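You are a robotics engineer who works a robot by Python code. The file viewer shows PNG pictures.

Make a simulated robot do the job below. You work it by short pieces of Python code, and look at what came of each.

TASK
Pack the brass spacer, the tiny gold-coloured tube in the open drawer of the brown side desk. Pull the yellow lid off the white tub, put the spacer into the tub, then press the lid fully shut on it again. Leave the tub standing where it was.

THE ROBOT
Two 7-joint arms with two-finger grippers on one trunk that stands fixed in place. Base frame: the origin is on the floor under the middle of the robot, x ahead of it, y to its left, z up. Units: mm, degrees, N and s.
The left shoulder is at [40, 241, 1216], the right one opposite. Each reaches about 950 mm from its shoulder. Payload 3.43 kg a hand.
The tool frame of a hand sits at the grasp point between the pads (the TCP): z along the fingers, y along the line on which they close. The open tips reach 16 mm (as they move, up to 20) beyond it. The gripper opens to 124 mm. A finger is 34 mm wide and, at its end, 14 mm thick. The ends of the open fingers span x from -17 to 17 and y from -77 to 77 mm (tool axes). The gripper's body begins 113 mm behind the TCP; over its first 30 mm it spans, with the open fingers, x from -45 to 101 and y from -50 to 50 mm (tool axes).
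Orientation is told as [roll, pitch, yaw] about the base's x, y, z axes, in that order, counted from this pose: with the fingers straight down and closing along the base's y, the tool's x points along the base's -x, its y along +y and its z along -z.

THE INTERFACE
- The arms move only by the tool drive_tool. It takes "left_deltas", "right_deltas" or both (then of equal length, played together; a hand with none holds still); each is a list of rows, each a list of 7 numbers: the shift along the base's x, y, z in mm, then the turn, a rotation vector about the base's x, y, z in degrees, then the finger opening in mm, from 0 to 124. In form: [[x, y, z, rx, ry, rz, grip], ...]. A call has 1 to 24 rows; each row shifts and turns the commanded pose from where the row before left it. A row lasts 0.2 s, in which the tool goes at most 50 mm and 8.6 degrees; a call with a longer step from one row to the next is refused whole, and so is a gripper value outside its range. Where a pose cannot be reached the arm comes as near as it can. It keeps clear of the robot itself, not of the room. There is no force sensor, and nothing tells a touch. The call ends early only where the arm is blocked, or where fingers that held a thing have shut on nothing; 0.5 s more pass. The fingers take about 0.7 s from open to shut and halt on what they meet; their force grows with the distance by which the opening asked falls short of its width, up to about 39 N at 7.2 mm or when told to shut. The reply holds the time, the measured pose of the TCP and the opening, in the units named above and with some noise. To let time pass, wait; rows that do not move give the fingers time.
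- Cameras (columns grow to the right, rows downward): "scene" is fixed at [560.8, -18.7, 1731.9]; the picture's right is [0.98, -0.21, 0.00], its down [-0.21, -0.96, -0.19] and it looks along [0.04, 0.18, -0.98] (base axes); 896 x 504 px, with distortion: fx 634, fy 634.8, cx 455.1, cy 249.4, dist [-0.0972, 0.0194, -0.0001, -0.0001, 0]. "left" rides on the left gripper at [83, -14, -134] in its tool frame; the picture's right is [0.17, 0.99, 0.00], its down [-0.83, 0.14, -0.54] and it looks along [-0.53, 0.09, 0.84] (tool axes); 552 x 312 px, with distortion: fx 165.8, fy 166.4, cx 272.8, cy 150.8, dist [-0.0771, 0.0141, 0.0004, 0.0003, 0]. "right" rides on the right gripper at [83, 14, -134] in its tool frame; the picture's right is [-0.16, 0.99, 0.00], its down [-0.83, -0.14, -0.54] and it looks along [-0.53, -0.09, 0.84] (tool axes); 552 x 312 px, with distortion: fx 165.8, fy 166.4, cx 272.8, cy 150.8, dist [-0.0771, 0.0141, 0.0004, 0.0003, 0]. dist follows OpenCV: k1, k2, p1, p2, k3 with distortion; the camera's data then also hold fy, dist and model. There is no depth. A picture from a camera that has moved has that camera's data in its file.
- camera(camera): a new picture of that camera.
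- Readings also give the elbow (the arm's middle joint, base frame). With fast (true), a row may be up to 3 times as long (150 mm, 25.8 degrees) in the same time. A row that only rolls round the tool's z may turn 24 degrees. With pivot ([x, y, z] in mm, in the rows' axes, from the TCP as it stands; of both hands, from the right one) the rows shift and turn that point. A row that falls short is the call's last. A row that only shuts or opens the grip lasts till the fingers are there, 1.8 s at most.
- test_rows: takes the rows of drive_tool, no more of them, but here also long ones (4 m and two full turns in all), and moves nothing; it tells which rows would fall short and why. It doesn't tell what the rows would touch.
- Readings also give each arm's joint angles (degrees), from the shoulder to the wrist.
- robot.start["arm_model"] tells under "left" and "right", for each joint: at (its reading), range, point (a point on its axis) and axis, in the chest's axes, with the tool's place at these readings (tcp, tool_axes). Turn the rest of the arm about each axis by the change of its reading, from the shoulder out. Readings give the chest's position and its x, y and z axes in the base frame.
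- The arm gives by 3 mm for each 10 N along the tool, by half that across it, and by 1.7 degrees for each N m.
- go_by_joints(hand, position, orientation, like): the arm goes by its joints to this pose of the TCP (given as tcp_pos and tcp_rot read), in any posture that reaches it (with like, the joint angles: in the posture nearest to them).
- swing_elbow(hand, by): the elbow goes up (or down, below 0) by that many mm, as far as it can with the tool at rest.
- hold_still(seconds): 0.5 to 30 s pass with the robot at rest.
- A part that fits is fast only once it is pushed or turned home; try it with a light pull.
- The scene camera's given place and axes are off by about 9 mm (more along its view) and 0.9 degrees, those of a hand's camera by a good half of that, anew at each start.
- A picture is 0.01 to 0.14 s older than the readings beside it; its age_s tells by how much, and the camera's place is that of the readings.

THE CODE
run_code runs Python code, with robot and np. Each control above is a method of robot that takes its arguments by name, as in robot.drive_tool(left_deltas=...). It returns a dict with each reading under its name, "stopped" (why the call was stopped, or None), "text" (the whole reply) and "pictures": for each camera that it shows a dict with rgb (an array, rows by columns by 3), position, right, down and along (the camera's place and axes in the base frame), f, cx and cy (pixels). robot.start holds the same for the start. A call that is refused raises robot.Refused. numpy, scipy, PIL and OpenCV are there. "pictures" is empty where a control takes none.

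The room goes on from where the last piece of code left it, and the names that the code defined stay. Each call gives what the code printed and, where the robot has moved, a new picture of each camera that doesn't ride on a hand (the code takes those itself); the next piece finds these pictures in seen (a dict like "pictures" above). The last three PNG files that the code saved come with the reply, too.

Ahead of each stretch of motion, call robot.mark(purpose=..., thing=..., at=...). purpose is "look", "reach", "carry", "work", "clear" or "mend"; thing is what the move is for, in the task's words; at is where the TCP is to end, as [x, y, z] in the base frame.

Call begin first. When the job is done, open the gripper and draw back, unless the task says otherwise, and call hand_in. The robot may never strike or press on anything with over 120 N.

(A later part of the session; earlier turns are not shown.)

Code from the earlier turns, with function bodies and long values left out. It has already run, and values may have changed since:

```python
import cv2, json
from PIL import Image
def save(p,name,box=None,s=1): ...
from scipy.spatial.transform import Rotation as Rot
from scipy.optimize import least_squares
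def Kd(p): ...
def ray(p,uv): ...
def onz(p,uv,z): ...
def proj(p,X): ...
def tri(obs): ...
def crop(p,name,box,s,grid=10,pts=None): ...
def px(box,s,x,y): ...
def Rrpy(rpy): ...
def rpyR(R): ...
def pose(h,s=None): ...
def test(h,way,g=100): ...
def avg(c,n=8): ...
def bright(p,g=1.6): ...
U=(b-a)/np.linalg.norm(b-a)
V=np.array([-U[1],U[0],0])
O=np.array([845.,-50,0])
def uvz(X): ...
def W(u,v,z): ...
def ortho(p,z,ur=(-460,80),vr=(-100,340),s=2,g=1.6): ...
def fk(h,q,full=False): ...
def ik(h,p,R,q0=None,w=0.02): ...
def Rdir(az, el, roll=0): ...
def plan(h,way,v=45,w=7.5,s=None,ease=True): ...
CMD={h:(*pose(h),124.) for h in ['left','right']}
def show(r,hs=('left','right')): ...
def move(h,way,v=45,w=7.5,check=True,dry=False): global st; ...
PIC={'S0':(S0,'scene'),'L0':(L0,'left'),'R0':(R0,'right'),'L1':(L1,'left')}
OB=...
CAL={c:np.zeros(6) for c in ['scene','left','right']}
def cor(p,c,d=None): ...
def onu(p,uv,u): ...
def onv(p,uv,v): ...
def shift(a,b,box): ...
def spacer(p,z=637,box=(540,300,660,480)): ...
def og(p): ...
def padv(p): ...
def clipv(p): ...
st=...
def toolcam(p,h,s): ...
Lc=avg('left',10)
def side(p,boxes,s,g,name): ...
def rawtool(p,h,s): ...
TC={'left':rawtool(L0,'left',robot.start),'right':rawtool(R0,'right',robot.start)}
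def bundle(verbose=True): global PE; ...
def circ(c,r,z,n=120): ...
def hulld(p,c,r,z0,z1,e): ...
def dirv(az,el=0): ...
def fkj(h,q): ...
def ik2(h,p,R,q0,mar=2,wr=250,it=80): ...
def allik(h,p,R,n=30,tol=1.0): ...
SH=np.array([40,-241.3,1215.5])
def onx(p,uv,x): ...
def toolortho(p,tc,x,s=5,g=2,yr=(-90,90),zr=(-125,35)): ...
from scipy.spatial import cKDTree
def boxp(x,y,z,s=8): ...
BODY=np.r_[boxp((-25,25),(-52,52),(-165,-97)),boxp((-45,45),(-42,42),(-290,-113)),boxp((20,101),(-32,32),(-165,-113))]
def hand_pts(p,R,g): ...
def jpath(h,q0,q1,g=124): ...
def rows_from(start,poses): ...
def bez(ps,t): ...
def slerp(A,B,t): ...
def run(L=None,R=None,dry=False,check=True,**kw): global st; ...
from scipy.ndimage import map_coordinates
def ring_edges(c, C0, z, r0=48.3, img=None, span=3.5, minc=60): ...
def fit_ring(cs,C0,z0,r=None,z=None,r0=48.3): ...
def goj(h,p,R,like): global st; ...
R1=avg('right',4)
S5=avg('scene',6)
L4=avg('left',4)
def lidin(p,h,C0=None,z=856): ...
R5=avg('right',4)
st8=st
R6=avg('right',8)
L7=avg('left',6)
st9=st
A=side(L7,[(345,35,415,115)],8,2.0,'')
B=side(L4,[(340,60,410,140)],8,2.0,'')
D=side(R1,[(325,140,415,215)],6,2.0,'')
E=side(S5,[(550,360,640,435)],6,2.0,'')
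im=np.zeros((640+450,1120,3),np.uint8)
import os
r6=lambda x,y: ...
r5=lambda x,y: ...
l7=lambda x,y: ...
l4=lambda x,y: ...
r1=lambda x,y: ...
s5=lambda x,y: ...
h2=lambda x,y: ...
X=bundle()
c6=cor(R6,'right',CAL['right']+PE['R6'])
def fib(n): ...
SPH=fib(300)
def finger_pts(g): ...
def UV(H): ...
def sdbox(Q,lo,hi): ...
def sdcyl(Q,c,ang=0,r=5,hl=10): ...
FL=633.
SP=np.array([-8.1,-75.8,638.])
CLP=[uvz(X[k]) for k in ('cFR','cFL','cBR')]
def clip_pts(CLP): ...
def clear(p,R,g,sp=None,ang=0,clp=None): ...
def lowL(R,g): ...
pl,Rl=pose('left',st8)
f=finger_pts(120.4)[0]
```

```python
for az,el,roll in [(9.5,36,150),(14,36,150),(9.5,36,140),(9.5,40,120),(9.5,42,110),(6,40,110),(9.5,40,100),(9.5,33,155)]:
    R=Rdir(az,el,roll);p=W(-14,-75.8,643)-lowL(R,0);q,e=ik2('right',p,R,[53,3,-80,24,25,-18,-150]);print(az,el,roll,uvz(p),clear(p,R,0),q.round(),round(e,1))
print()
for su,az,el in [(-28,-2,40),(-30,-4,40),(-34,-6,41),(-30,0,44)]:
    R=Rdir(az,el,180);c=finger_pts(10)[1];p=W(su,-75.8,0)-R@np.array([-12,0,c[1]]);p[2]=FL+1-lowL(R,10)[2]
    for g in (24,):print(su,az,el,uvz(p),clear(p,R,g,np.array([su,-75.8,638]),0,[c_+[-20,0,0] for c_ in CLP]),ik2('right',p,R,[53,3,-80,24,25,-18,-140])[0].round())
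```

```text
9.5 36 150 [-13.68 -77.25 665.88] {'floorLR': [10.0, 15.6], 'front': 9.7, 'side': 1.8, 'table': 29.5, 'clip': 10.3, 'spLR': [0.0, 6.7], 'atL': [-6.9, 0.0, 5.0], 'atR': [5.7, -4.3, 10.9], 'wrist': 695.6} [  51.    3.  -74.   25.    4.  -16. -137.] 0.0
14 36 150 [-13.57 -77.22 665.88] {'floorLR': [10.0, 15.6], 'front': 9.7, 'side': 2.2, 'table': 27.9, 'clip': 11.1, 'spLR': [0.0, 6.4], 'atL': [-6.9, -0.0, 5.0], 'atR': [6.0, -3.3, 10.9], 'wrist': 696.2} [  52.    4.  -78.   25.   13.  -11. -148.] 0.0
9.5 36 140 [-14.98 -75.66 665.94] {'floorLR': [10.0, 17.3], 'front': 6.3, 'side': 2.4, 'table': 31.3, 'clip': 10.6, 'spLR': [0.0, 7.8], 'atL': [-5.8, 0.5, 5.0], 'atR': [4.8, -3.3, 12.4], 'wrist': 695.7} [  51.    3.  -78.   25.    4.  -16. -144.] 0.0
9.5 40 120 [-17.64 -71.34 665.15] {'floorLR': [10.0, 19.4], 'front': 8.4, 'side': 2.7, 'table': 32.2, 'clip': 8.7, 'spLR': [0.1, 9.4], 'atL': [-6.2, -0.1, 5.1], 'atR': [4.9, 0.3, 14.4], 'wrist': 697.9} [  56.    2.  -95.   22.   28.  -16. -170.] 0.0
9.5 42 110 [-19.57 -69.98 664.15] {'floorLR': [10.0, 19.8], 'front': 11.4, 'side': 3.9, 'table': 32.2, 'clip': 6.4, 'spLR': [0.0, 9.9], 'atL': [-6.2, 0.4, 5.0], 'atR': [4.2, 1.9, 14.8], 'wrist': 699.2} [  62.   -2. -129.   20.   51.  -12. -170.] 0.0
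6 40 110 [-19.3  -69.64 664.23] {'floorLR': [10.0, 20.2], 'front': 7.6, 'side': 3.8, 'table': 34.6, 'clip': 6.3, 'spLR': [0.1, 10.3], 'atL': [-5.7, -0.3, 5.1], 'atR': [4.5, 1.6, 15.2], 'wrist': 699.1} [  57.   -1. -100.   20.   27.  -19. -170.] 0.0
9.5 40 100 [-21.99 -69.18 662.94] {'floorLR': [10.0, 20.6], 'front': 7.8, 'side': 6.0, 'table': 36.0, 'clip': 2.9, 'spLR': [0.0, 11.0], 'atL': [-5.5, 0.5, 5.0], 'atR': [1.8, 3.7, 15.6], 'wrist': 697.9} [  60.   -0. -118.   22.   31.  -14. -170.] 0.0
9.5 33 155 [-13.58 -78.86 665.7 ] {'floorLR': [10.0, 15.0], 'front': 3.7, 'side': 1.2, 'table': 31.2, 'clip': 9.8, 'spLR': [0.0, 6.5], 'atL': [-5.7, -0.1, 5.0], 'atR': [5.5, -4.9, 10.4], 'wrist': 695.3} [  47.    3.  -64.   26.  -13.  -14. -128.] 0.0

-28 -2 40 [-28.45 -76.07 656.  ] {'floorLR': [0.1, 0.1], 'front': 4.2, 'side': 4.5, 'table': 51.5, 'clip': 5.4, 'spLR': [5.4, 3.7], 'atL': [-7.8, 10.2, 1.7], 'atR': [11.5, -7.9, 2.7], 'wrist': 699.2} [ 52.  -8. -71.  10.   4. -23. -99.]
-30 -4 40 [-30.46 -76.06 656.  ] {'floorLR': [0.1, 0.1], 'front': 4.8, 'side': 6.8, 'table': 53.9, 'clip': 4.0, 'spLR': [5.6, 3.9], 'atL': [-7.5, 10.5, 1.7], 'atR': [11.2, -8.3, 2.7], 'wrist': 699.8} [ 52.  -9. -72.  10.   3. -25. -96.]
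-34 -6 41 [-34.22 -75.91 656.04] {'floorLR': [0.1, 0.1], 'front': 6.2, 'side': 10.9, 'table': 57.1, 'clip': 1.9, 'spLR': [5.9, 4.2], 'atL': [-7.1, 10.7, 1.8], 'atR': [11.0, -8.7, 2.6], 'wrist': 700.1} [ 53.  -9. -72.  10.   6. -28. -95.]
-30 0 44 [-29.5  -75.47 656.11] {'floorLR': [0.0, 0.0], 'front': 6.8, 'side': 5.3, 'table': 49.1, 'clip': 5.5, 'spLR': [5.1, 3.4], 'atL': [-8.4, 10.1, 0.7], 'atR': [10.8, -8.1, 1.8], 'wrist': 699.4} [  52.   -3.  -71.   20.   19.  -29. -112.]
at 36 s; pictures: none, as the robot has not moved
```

```python
RD=Rdir(9.5,39,147);PD=W(-14,-75.8,643)-lowL(RD,0);print(uvz(PD),clear(PD,RD,0))
p0,Ra,_=CMD['right'];pre=PD+[0,0,7]-1.5*U
RB=[(bez([p0,pre+[0,0,16]-3*U,pre],t),slerp(Ra,RD,min(1,(i+1)/4)),0) for i,t in enumerate([.2,.42,.62,.8,.93,1])]
for p,R,g in RB: print(clear(p,R,26 if p[2]>690 else 0))
robot.mark(purpose='reach',thing='brass spacer',at=PD.tolist())
run(R=RB)
R7=avg('right',8);S9=avg('scene',8);L8=avg('left',8);st10=st
def views(Rp,Sp,Lp,pts=None):
    crop(bright(Rp,2.0),'a.png',(190,80,370,250),6,10,pts=pts)
    A=ortho(cor(Sp,'scene'),638.2,ur=(-120,30),vr=(-160,-30),s=4,g=2);B=ortho(cor(Lp,'left',CAL['left']+PE['L7']),638.2,ur=(-120,30),vr=(-160,-30),s=4,g=2)
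    Image.fromarray(np.hstack([np.array(A),np.array(B)])).save('b.png')
    ortho(cor(Rp,'right'),634,ur=(-120,30),vr=(-160,-30),s=7,g=2).save('c.png')
views(R7,S9,L8,proj(cor(R7,'right'),[X[k] for k in ['sp2','fA','fB','fC','cFR','cFL','cBR','drRi','drRo']]))
```

```text
[-13.53 -76.51 665.98] {'floorLR': [10.0, 15.9], 'front': 15.9, 'side': 2.0, 'table': 27.8, 'clip': 11.1, 'spLR': [0.0, 6.9], 'atL': [-5.5, -0.0, 5.0], 'atR': [5.8, -4.3, 11.1], 'wrist': 696.6}
{'floorLR': [46.8, 51.3], 'front': 30.0, 'side': 16.9, 'table': 14.6, 'clip': 31.1, 'spLR': [42.0, 46.8], 'atL': [-28.9, 1.7, 42.5], 'atR': [-2.5, -21.8, 47.0], 'wrist': 659.4}
{'floorLR': [34.8, 43.7], 'front': 30.8, 'side': 6.1, 'table': 14.0, 'clip': 20.4, 'spLR': [29.0, 37.2], 'atL': [-22.6, 4.6, 30.8], 'atR': [5.4, -15.9, 39.1], 'wrist': 671.3}
{'floorLR': [30.8, 35.3], 'front': 33.7, 'side': 9.5, 'table': 23.8, 'clip': 22.0, 'spLR': [20.9, 26.3], 'atL': [-11.7, -1.4, 25.8], 'atR': [-0.9, -7.4, 30.4], 'wrist': 680.2}
{'floorLR': [23.8, 29.7], 'front': 28.7, 'side': 5.6, 'table': 24.7, 'clip': 19.0, 'spLR': [13.8, 20.4], 'atL': [-8.8, -0.8, 18.8], 'atR': [2.5, -5.0, 24.9], 'wrist': 686.5}
{'floorLR': [19.3, 25.2], 'front': 24.7, 'side': 4.2, 'table': 25.5, 'clip': 16.4, 'spLR': [9.3, 15.9], 'atL': [-7.5, -0.1, 14.3], 'atR': [3.8, -4.4, 20.4], 'wrist': 690.1}
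{'floorLR': [17.0, 22.9], 'front': 22.6, 'side': 3.6, 'table': 26.0, 'clip': 15.1, 'spLR': [7.0, 13.6], 'atL': [-7.0, -0.0, 12.0], 'atR': [4.3, -4.3, 18.1], 'wrist': 691.7}
stopped: None t 38.0
right [791.0, -105.0, 674.4] uvz [-15.35 -75.53 674.4 ] [33.9, 40.6, -124.5] grip 0.3 q [53.9, 5.1, -83.3, 28.9, 21.3, -20.1, -145.7] elbow [339.6, -240.7, 1000.9] err [0.26 0.99 1.42]
at 38 s; pictures: scene, a.png, b.png, c.png
```

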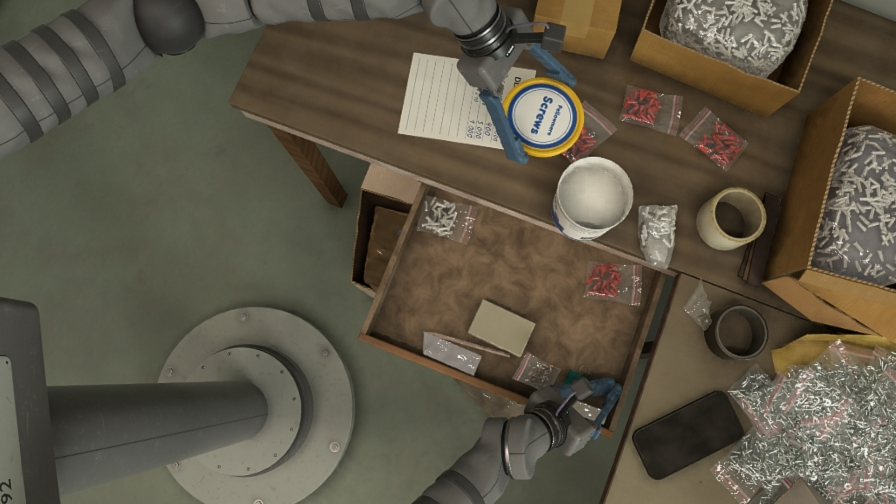

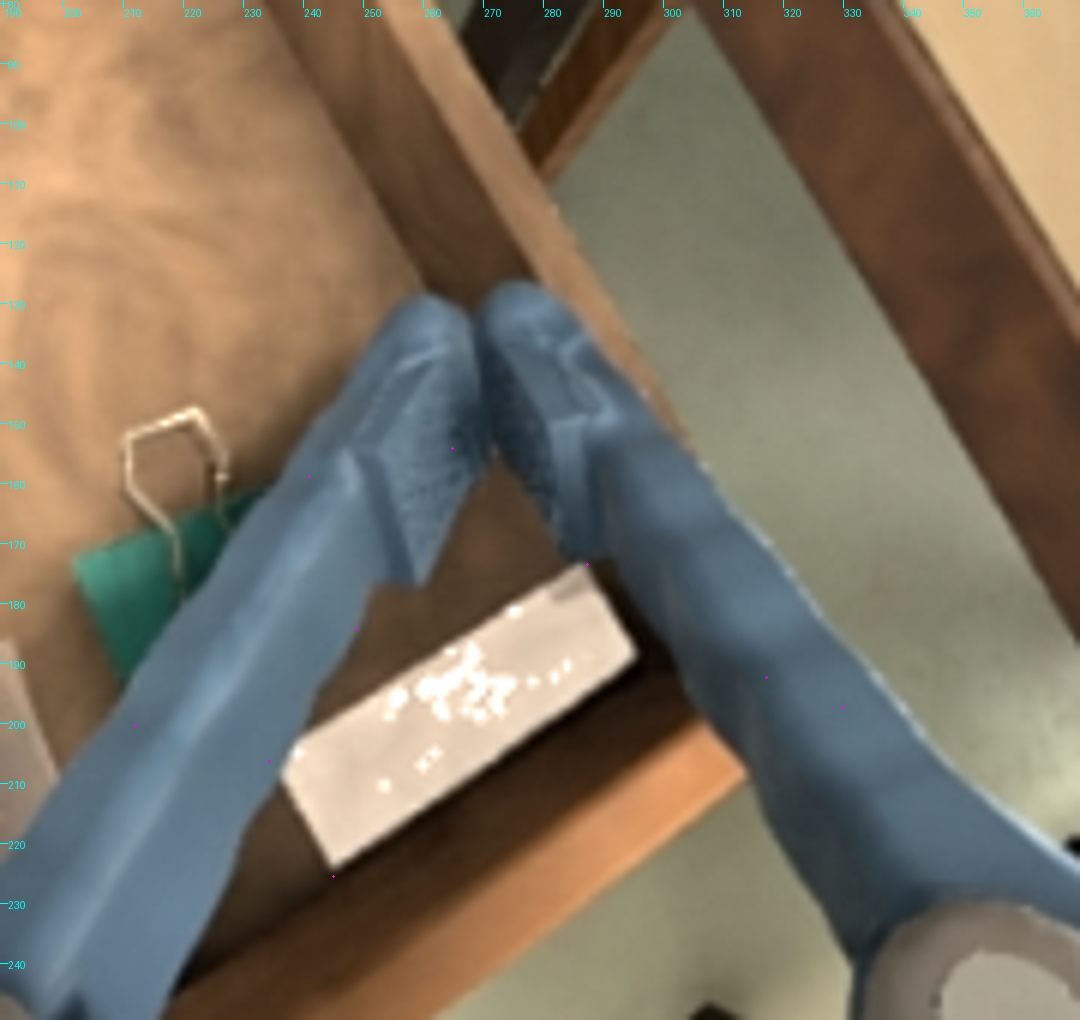

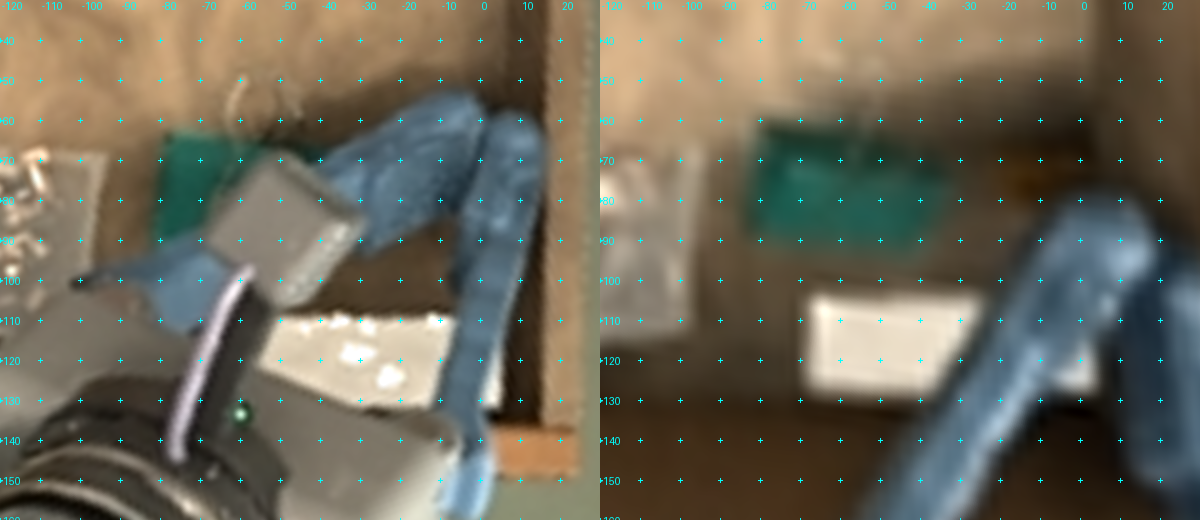

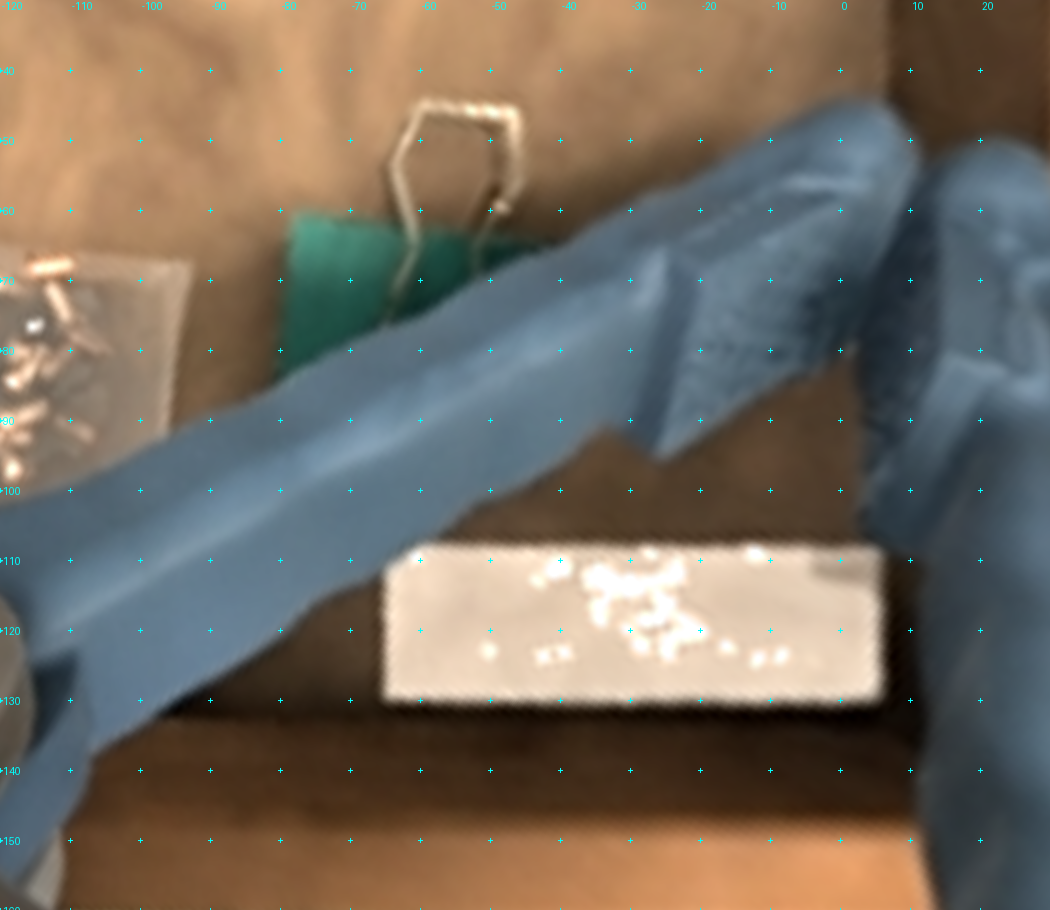

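```python
from scipy.ndimage import gaussian_filter
tr=cor(TC['right'],'right')
def camat(t,R,tc=None):
    tc=tc or tr;q=dict(tc);q['position']=t+R@tc['position']
    for k in ['right','down','along']: q[k]=R@tc[k]
    return q
def fproj(p,Xs):
    Xc=Xs-p['position'];d=Xc@p['along'];x=Xc@p['right']/d;y=Xc@p['down']/d;k1,k2,p1,p2,k3=p['dist'];r2=x*x+y*y;k=1+k1*r2+k2*r2*r2
    return (x*k+2*p1*x*y+p2*(r2+2*x*x))*p['f']+p['cx'],(y*k+p1*(r2+2*y*y)+2*p2*x*y)*p['fy']+p['cy']
gu,gv=np.meshgrid(np.arange(-250,4,1.5),np.arange(-134,110,1.5));G=O+gu[...,None]*U+gv[...,None]*V+np.array([0,0,FL])
def floorimg(p,t,R):
    x,y=fproj(camat(t,R),G);g=np.log(p['rgbf']@[.3,.59,.11]+5);a=map_coordinates(g,[y,x],order=1,mode='nearest');return gaussian_filter(a,.8)-gaussian_filter(a,4)
def fmask(p,t,R):
    x,y=fproj(camat(t,R),G);f=p['rgbf'];ok=(map_coordinates(f[...,0]-f[...,2],[y,x],order=1)>8)&(y<225)&(y>2)&(x>2)&(x<549)
    ok&=(gv>-38)&~((gu<-150)&(gv<12))&~((gu>-100)&(gv>62))
    return cv2.erode(ok.astype(np.uint8),np.ones((11,11)),borderValue=0)>0
REF=(R6,*pose('right',st9));c6=cor(R6,'right',CAL['right']+PE['R6'])
Rr=np.stack([c6[k] for k in ['right','down','along']],1)@np.stack([tr[k] for k in ['right','down','along']],1).T;REF=(R6,c6['position']-Rr@tr['position'],Rr)
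def locate(p,s,ref=None):
    ref=ref or REF;t,R=pose('right',s);I0=floorimg(*ref);m=fmask(*ref)&fmask(p,t,R)
    def f(x): return np.r_[(floorimg(p,t+x[:3],Rot.from_rotvec(np.radians(x[3:])).as_matrix()@R)-I0)[m]/.02,x/[.7,.7,.7,.15,.15,.15]]
    def jac(x):
        f0=f(x);return np.stack([(f(x+.05*e)-f(x-.05*e))/.1 for e in np.eye(6)],1)
    o=least_squares(f,np.zeros(6),jac=jac,loss='soft_l1',f_scale=.5,max_nfev=25);x=o.x
    return t+x[:3],Rot.from_rotvec(np.radians(x[3:])).as_matrix()@R,x,np.sqrt(np.diag(np.linalg.inv(o.jac.T@o.jac)))
t7=locate(R7,st10);print(uvz(t7[0]),t7[2:],'cmd',uvz(CMD['right'][0]))
robot.mark(purpose='work',thing='brass spacer',at=(PD-20*U).tolist())
run(R=[(PD+[0,0,2.5],RD,0),(PD,RD,0),(PD-[0,0,1.5],RD,0)])
R8=avg('right',8);S10=avg('scene',8);L9=avg('left',12);st11=st
t8=locate(R8,st11);print(uvz(t8[0]),t8[2:],'cmd',uvz(CMD['right'][0]),clear(t8[0],t8[1],0))
views(R8,S10,L9)
```

```text
[-12.31 -77.01 671.61] (array([ 1.75, -2.9 , -2.79,  0.04,  0.02, -0.07]), array([0.18, 0.07, 0.26, 0.07, 0.08, 0.05])) cmd [-15.03 -76.51 672.98]
stopped: None t 39.1
right [792.9, -106.9, 664.9] uvz [-12.73 -76.09 664.9 ] [33.7, 40.7, -124.6] grip 0.3 q [53.9, 2.2, -84.6, 22.5, 22.5, -15.9, -147.9] elbow [339.1, -224.1, 1001.4] err [ 0.9  -0.09  0.42]
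[-11.18 -77.27 663.19] (array([ 0.66, -1.83, -1.71, -0.03, -0.04, -0.08]), array([0.18, 0.08, 0.26, 0.07, 0.09, 0.05])) cmd [-13.53 -76.51 664.48] {'floorLR': [7.2, 13.1], 'front': 13.8, 'side': -0.4, 'table': 26.8, 'clip': 10.9, 'spLR': [-2.7, 4.7], 'atL': [-4.4, -0.3, 2.3], 'atR': [7.1, -4.2, 8.7], 'wrist': 699.2}
at 39 s; pictures: scene, a.png, b.png, c.png
```

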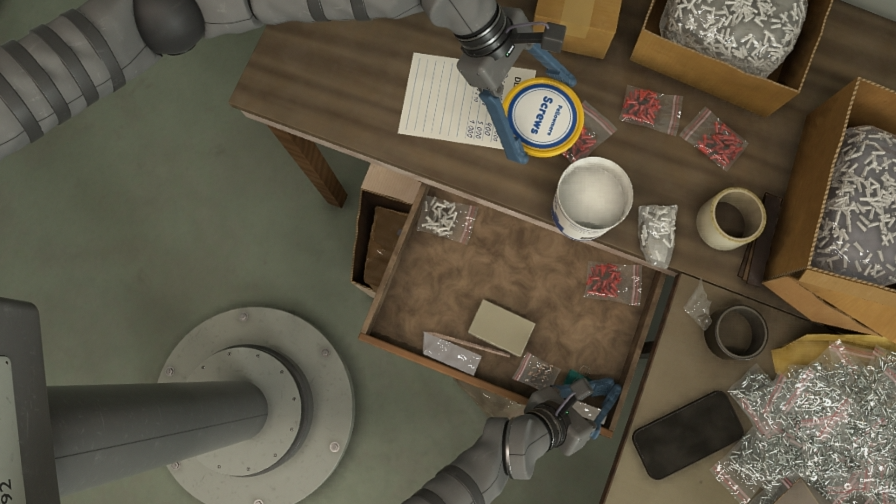

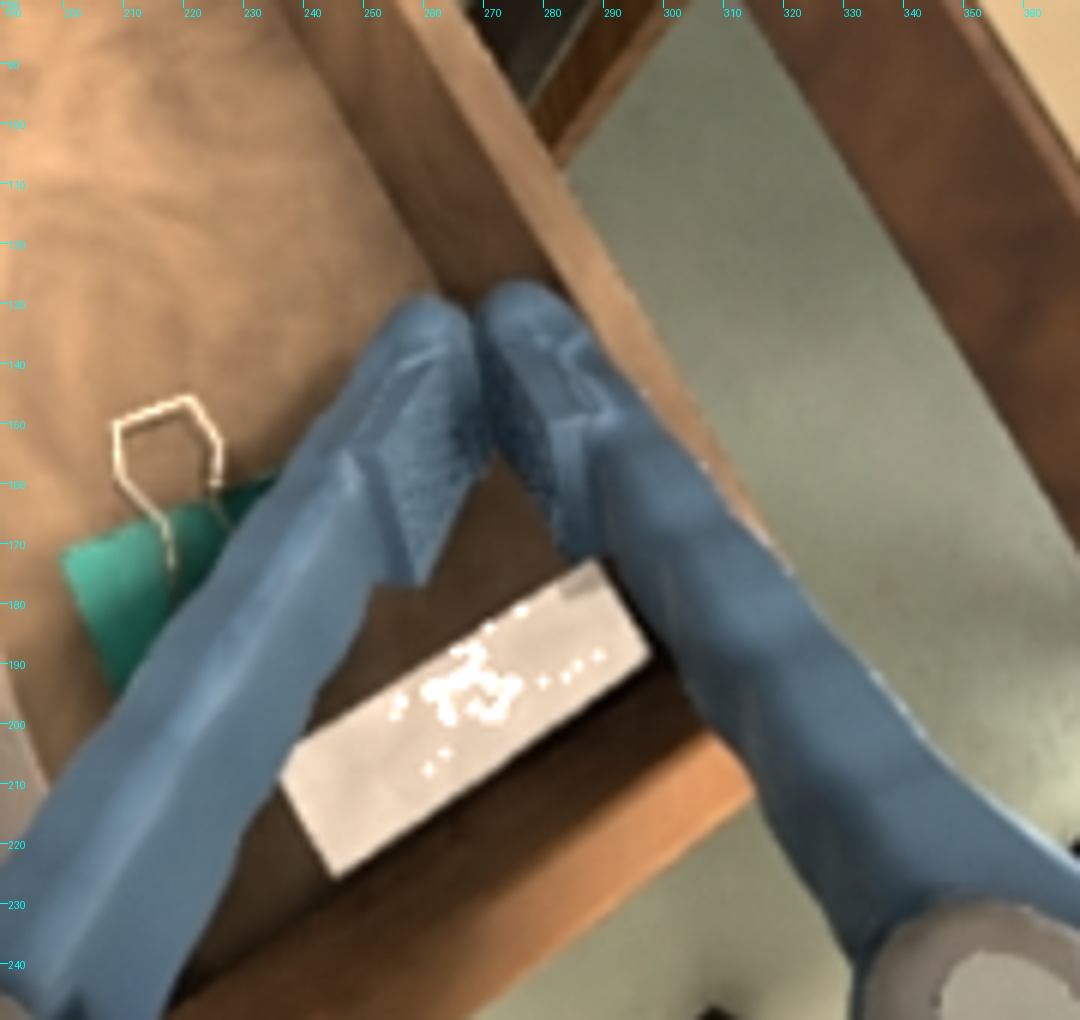

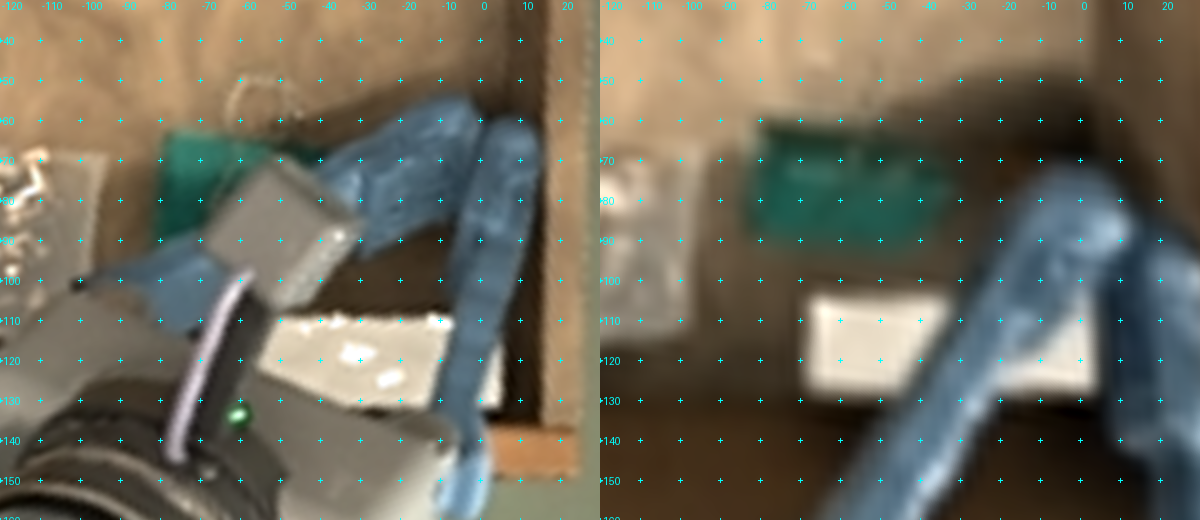

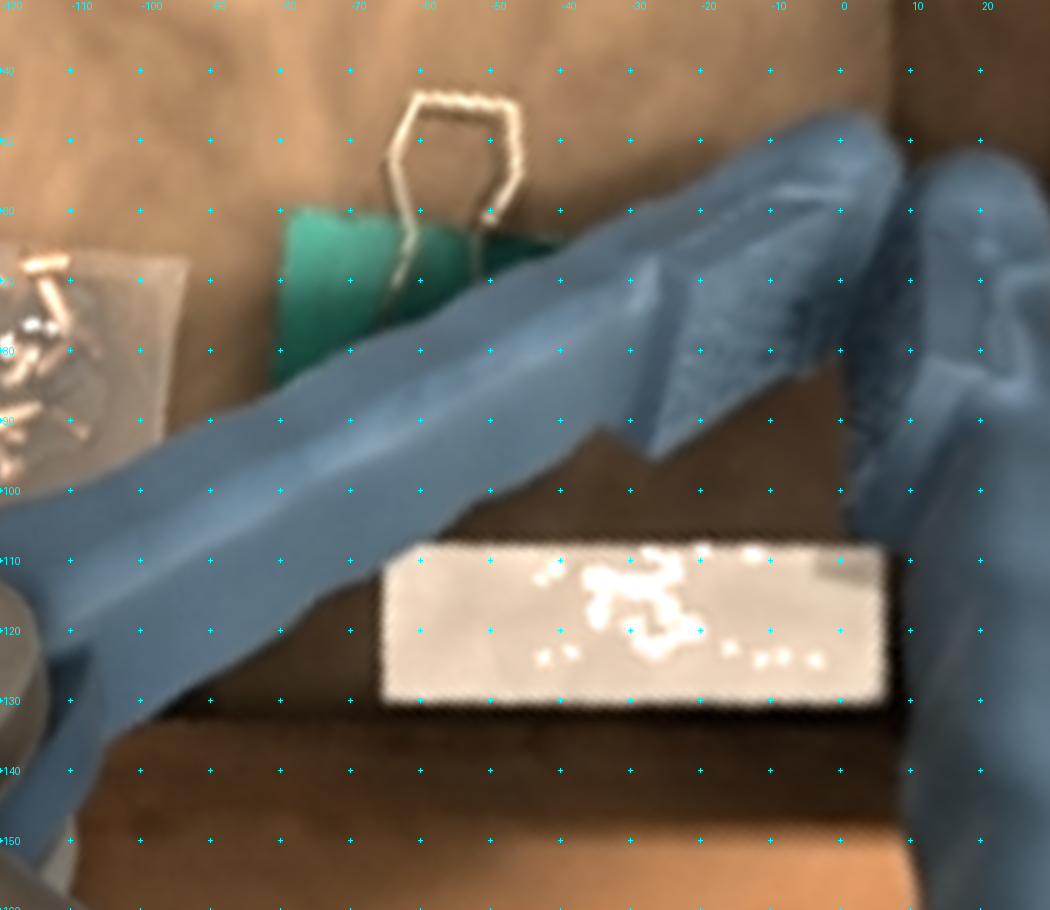

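```python
ims=[]
for Lp in (L7,L8,avg('left',30)):
    q=dict(Lp);q['rgbf']=255*np.clip(Lp['rgbf']/110,0,1)**.7
    ims.append(np.array(ortho(cor(q,'left',CAL['left']+PE['L7']),638.2,ur=(-50,20),vr=(-110,-45),s=6,g=1)))
Image.fromarray(np.hstack(ims)).save('a.png')
# floor height by plane sweep between wide-baseline views
def hp(c,z,ur,vr):
    a,b=np.meshgrid(np.arange(*ur,1.5),np.arange(*vr,1.5));x,y=fproj(c,O+a[...,None]*U+b[...,None]*V+np.array([0,0,z]));g=map_coordinates(np.log(c['rgbf']@[.3,.59,.11]+5),[y,x],order=3,mode='nearest');g=gaussian_filter(g,1.2)-gaussian_filter(g,5);return (g-g.mean())/g.std()
cc={k:cor(*PIC[k],CAL[PIC[k][1]]+PE.get(k,0)) for k in ['R6','R5','R1']};cc['S']=cor(S5,'scene');cc['R8']=cor(R8,'right');cc['Lc']=cor(Lc,'left')
zs=np.arange(620,645,.5)
for a,b in [('R6','R1'),('R6','R5'),('R6','S'),('R8','S'),('R8','R1'),('R1','R5')]:
    sc=[np.mean(hp(cc[a],z,(-95,-35),(-15,55))*hp(cc[b],z,(-95,-35),(-15,55))) for z in zs];print(a,b,zs[np.argmax(sc)],np.max(sc).round(2))
```

```text
R6 R1 631.5 0.98
R6 R5 620.0 0.13
R6 S 630.5 0.54
R8 S 633.5 0.54
R8 R1 634.0 0.97
R1 R5 620.0 -0.04
at 39 s; pictures: a.png
```

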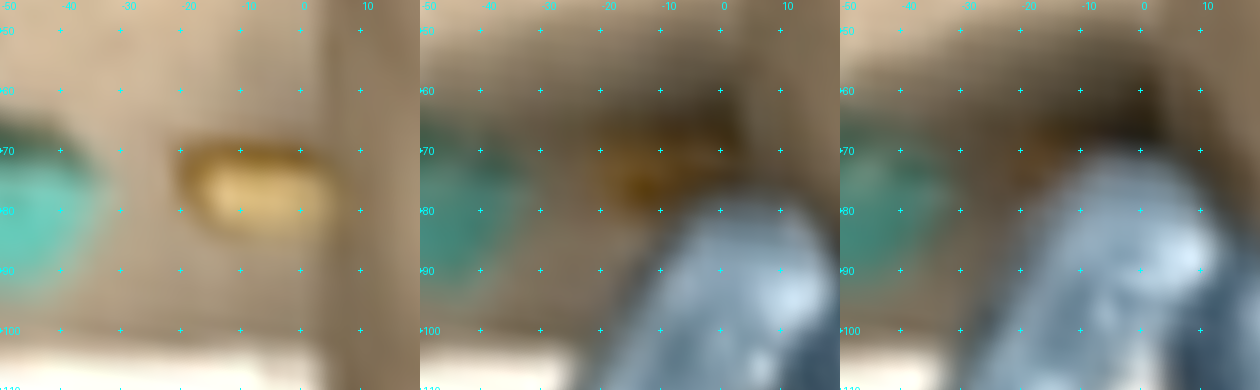

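```python
run(R=[(PD-[0,0,3.5],RD,0)])
R9=avg('right',8);st12=st
t9=locate(R9,st12,(R8,t8[0],t8[1]));print(uvz(t9[0]),'moved',UV(np.array([t9[0]]))-UV(np.array([t8[0]])),Rot.from_matrix(t9[1]@t8[1].T).as_rotvec(degrees=True))
print('check 7->8',uvz(locate(R8,st11,(R7,t7[0],t7[1]))[0])-uvz(t7[0]))
```

```text
stopped: None t 39.7
right [793.4, -106.4, 664.5] uvz [-12.58 -75.4  664.5 ] [33.7, 40.7, -124.5] grip 0.3 q [54.1, 1.6, -85.1, 21.1, 23.2, -15.1, -148.6] elbow [337.7, -218.2, 1003.7] err [1.4  0.41 2.02]
[-11.   -76.57 662.87] moved [[ 0.18  0.7  -0.32]] [-0.01 -0.01  0.01]
check 7->8 [ 1.09 -0.25 -8.35]
at 40 s; pictures: scene
```

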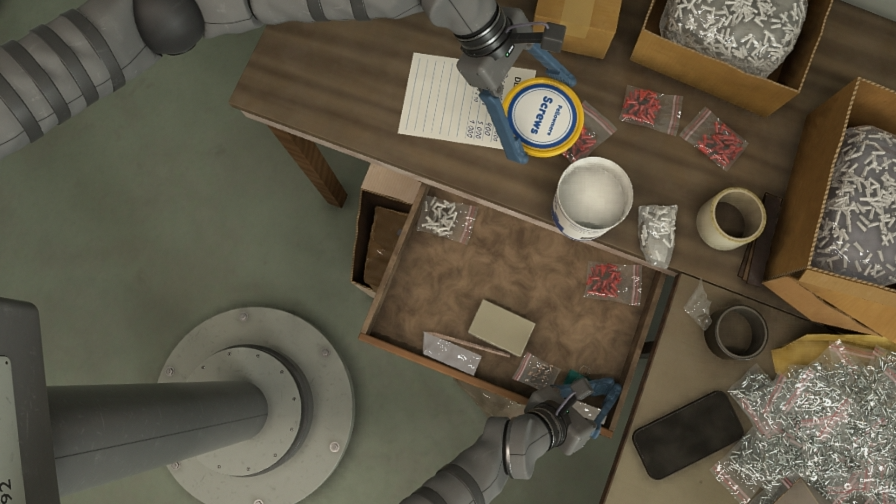

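```python
pb=PD-[0,0,3.5]
run(R=[(pb-d*U-min(d,4)*.2*V,RD,0) for d in (2,5,9,13,17)])
R10=avg('right',8);S11=avg('scene',8);L10=avg('left',24);st13=st
t10=locate(R10,st13,(R8,t8[0],t8[1]));print(uvz(t10[0]),'moved',uvz(t10[0])-uvz(t9[0]))
def lview(Ls,ur=(-100,20),vr=(-110,-45),name='c.png'):
    ims=[]
    for Lp in Ls:
        q=dict(L7);q['rgbf']=255*np.clip(Lp['rgbf']/110,0,1)**.7
        ims.append(np.array(ortho(cor(q,'left',CAL['left']+PE['L7']),638.2,ur=ur,vr=vr,s=6,g=1)))
    Image.fromarray(np.vstack(ims)).save(name)
views(R10,S11,L10);lview([L9,L10])
```

```text
stopped: None t 41.1
right [778.0, -99.1, 662.3] uvz [-29.47 -77.66 662.3 ] [33.8, 40.6, -124.7] grip 0.3 q [51.7, 6.2, -81.1, 32.9, 15.6, -23.0, -141.0] elbow [331.4, -249.5, 994.3] err [ 0.7  -0.88 -0.18]
[-28.23 -78.31 661.32] moved [-17.23  -1.74  -1.55]
at 41 s; pictures: scene, a.png, b.png, c.png
```

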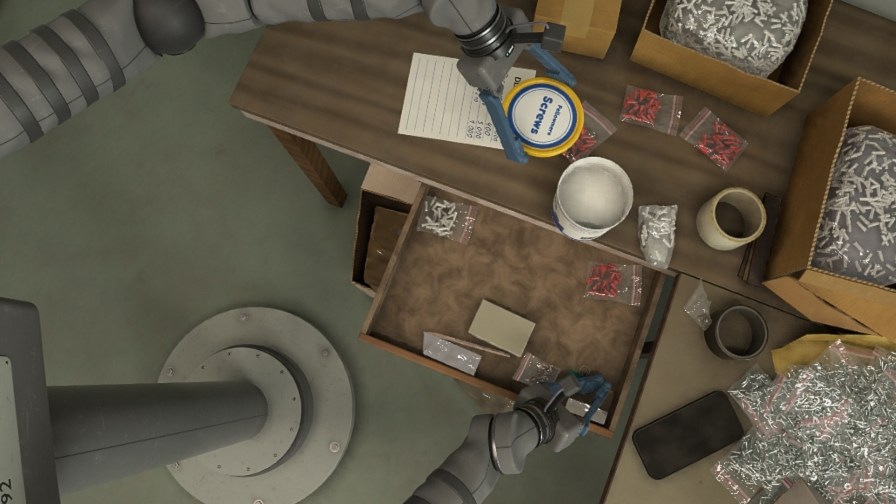

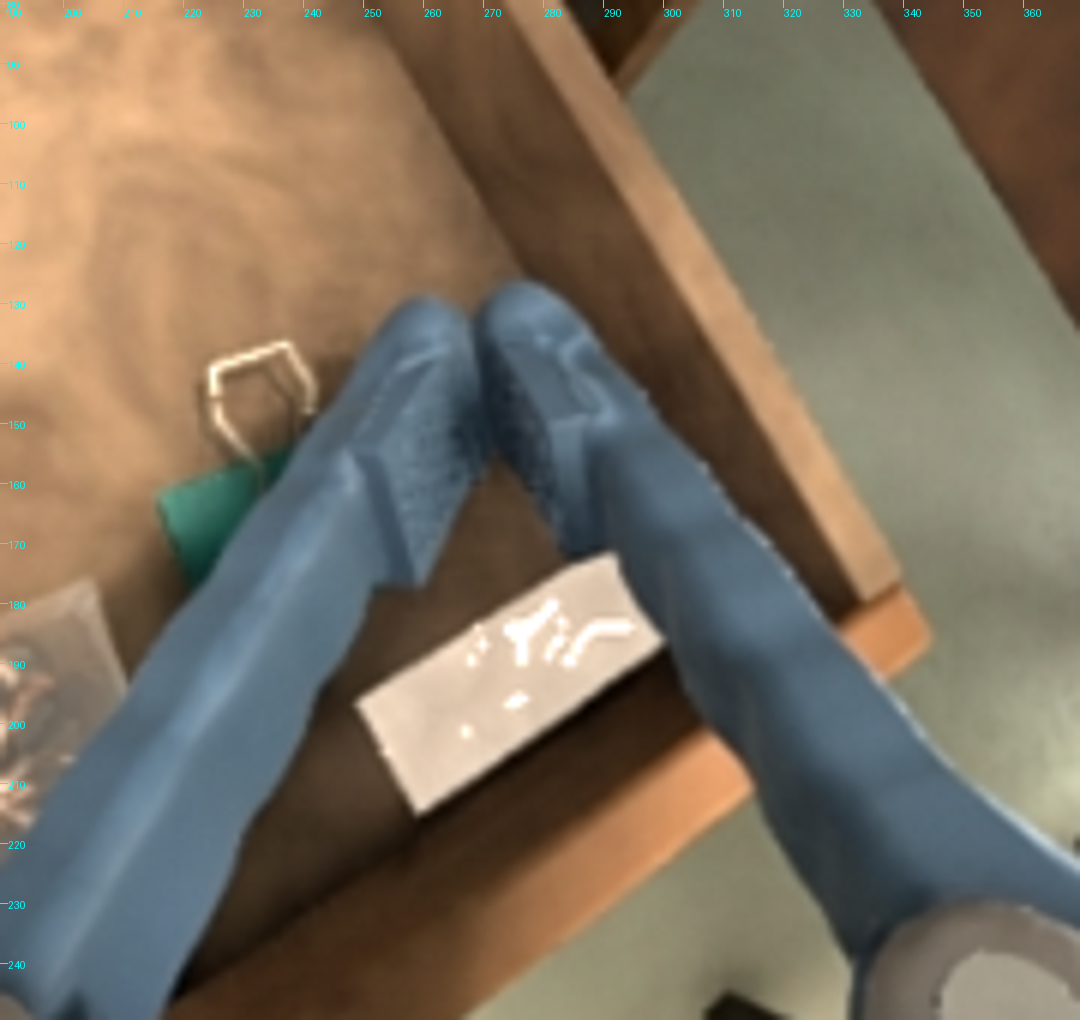

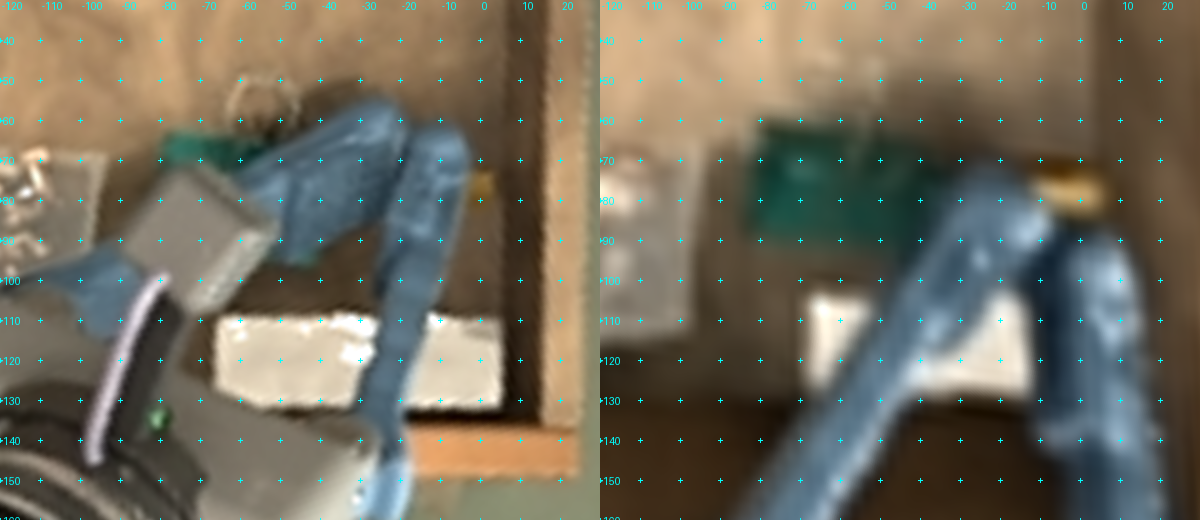

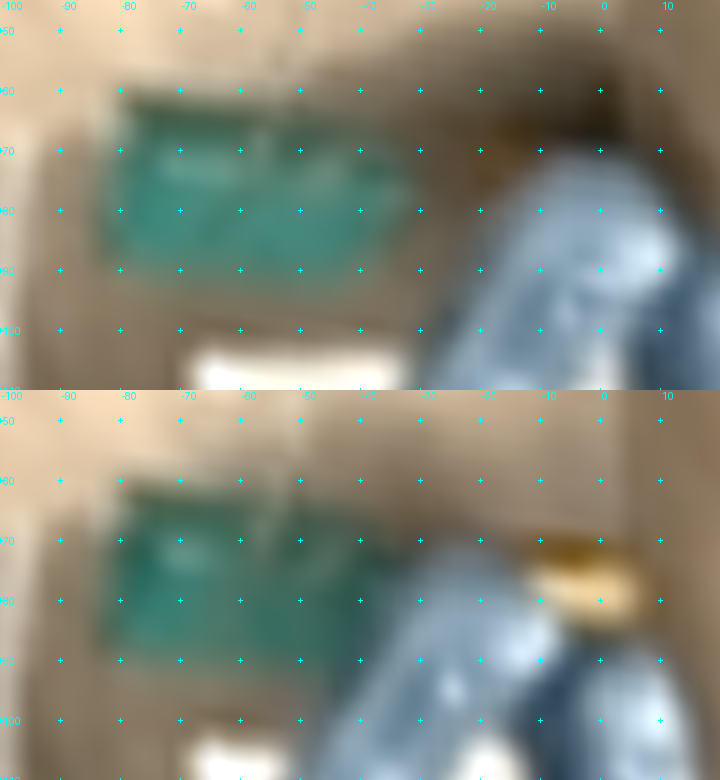

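```python
def finger_pts(g):
    piv=np.array([38.5,-107.]);out=[]
    for z in np.arange(-107,10,1.5):
        yi=np.interp(z,[-107,-85,-25,-24,7.5],[30,40,60,56.2,64.3]);yo=np.interp(z,[-107,-85,-25,7.5],[50,53,70,76]);w=np.interp(z,[-107,-24,10],[12.5,13,12.5])
        for x in np.linspace(-w,w,9):
            for y in np.linspace(yi,yo,4): out.append([x,y,z])
    for x in np.linspace(-10,10,7): out+=list(np.array([x,70,9.5])+SPH*7)
    out=np.array(out);c=np.array([70,9.5])-piv;r=np.linalg.norm(c)
    a=np.arcsin((g/2+7+g/124-piv[0])/r)-np.arctan2(c[0],c[1]);M=np.array([[np.cos(a),np.sin(a)],[-np.sin(a),np.cos(a)]])
    out[:,1:]=(out[:,1:]-piv)@M.T+piv;return out,M@c+piv
FL=632.2;SP=np.array([-7.5,-77,637.2])
def corner(R,g,s): c=finger_pts(g)[1];return R@np.array([-10,s*c[0],c[1]])   # s=+1 right finger
ims=[np.array(ortho(cor(p,'scene'),638.2,ur=(-30,20),vr=(-100,-55),s=12,g=2.5)) for p in (S5,avg('scene',20))];Image.fromarray(np.hstack(ims)).save('a.png')
pc=CMD['right'][0];CP=clip_pts(CLP);T=cKDTree(CP)
for dz,dv in [(0,0),(-4,0),(-5,-4),(-6,-6)]:
    for du in [-4,-2,0,2,4,6]:
        p=pc+[0,0,dz]+dv*V-du*U;Q=UV(hand_pts(p,RD,0));d,i=T.query(Q)
        if d.min()<1.2: print(dz,dv,du,d.min().round(1),CP[i[d.argmin()]],clear(p,RD,0));break
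for az,el,roll,g,u in [(10,36,158,10,-6.5),(12,35,158,10,-6),(11,36,155,14,-6),(11,37,160,14,-7),(11,35,152,14,-5)]:
    R=Rdir(az,el,roll);p=W(u,-77,649.2)-corner(R,g,1);q,e=ik2('right',p,R,[53,2,-80,22,15,-15,-140]);print(az,el,roll,g,u,uvz(p),clear(p,R,g),q.round(),round(e,1))
```

```text
0 0 -2 1.0 [-38.31 -77.38 643.74] {'floorLR': [7.8, 13.8], 'front': 12.9, 'side': 17.0, 'table': 42.8, 'clip': 1.0, 'spLR': [5.6, 4.8], 'atL': [-15.4, -0.1, 6.4], 'atR': [-9.8, -2.8, 9.3], 'wrist': 689.3}
-4 0 -4 0.6 [-40.11 -80.08 642.48] {'floorLR': [3.8, 9.8], 'front': 9.6, 'side': 15.0, 'table': 42.8, 'clip': 0.6, 'spLR': [2.6, 1.0], 'atL': [-12.6, 0.2, 5.3], 'atR': [-7.8, -2.8, 5.3], 'wrist': 692.8}
-5 -4 -4 0.6 [-39.1  -83.13 641.2 ] {'floorLR': [2.8, 8.8], 'front': 6.7, 'side': 15.0, 'table': 43.2, 'clip': 0.6, 'spLR': [2.7, 2.4], 'atL': [-12.6, -3.8, 4.3], 'atR': [-8.0, -4.9, 5.6], 'wrist': 691.1}
-6 -6 -4 0.5 [-39.5  -86.   639.93] {'floorLR': [1.8, 7.8], 'front': 4.8, 'side': 15.0, 'table': 43.7, 'clip': 0.5, 'spLR': [2.7, 3.0], 'atL': [-12.7, -3.3, 4.1], 'atR': [-7.9, -4.4, 6.7], 'wrist': 690.6}
10 36 158 10 -6.5 [-21.02 -70.1  659.36] {'floorLR': [2.7, 10.0], 'front': 4.3, 'side': 3.6, 'table': 36.5, 'clip': 0.9, 'spLR': [4.9, 0.0], 'atL': [-13.9, 7.6, 2.8], 'atR': [1.8, 0.0, 5.0], 'wrist': 699.1} [  50.    0.  -73.   20.    1.  -13. -130.] 0.0
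12 35 158 10 -6 [-20.87 -70.73 659.26] {'floorLR': [2.6, 10.0], 'front': 2.0, 'side': 3.7, 'table': 36.2, 'clip': 0.5, 'spLR': [4.4, 0.0], 'atL': [-13.5, 7.2, 2.7], 'atR': [1.1, -0.5, 5.0], 'wrist': 699.0} [  50.    1.  -71.   20.   -3.  -10. -130.] 0.0
11 36 155 14 -6 [-23.02 -69.78 658.29] {'floorLR': [0.4, 10.0], 'front': 2.4, 'side': 4.1, 'table': 37.1, 'clip': 0.2, 'spLR': [7.3, 0.1], 'atL': [-15.7, 9.5, 1.1], 'atR': [2.6, -0.2, 5.1], 'wrist': 698.7} [  51.    1.  -75.   21.    2.  -13. -133.] 0.0
11 37 160 14 -7 [-23.04 -69.3  659.59] {'floorLR': [2.3, 10.0], 'front': 7.3, 'side': 3.5, 'table': 36.3, 'clip': 0.7, 'spLR': [9.1, 0.0], 'atL': [-16.8, 10.8, 2.5], 'atR': [1.2, 0.0, 5.0], 'wrist': 698.3} [  51.    1.  -75.   22.    9.  -14. -133.] 0.0
11 35 152 14 -5 [-22.6  -70.15 657.43] {'floorLR': [-0.8, 10.0], 'front': -1.5, 'side': 4.1, 'table': 37.6, 'clip': 0.1, 'spLR': [5.9, 0.1], 'atL': [-14.5, 8.8, 0.2], 'atR': [2.3, 0.5, 5.0], 'wrist': 699.4} [  50.    0.  -73.   20.   -6.  -11. -130.] 0.0
at 41 s; pictures: a.png
```

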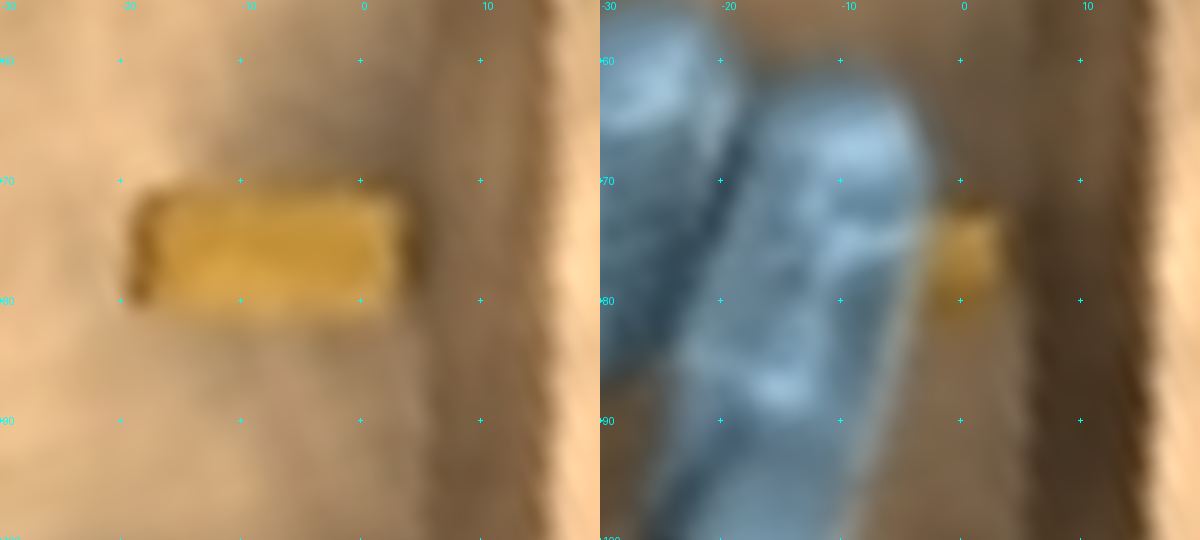

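```python
pc=CMD['right'][0].copy()
robot.mark(purpose='work',thing='binder clip beside the brass spacer',at=(pc-18*U-[0,0,4]).tolist())
run(R=[(pc-4*U-[0,0,2]-V,RD,0),(pc-8*U-[0,0,3.5]-1.5*V,RD,0)])
R11=avg('right',6);S12=avg('scene',6);L11=avg('left',8);st14=st
t11=locate(R11,st14,(R8,t8[0],t8[1]));print('moved',uvz(t11[0])-uvz(t10[0]))
views(R11,S12,L11)
```

```text
stopped: None t 41.9
right [770.6, -95.0, 660.6] uvz [-37.91 -78.25 660.6 ] [33.9, 40.6, -124.7] grip 0.3 q [50.6, 7.1, -80.1, 35.6, 13.4, -24.8, -139.0] elbow [327.5, -257.1, 984.3] err [0.83 0.13 1.62]
moved [-7.72 -1.15 -2.43]
at 42 s; pictures: scene, a.png, b.png, c.png
```

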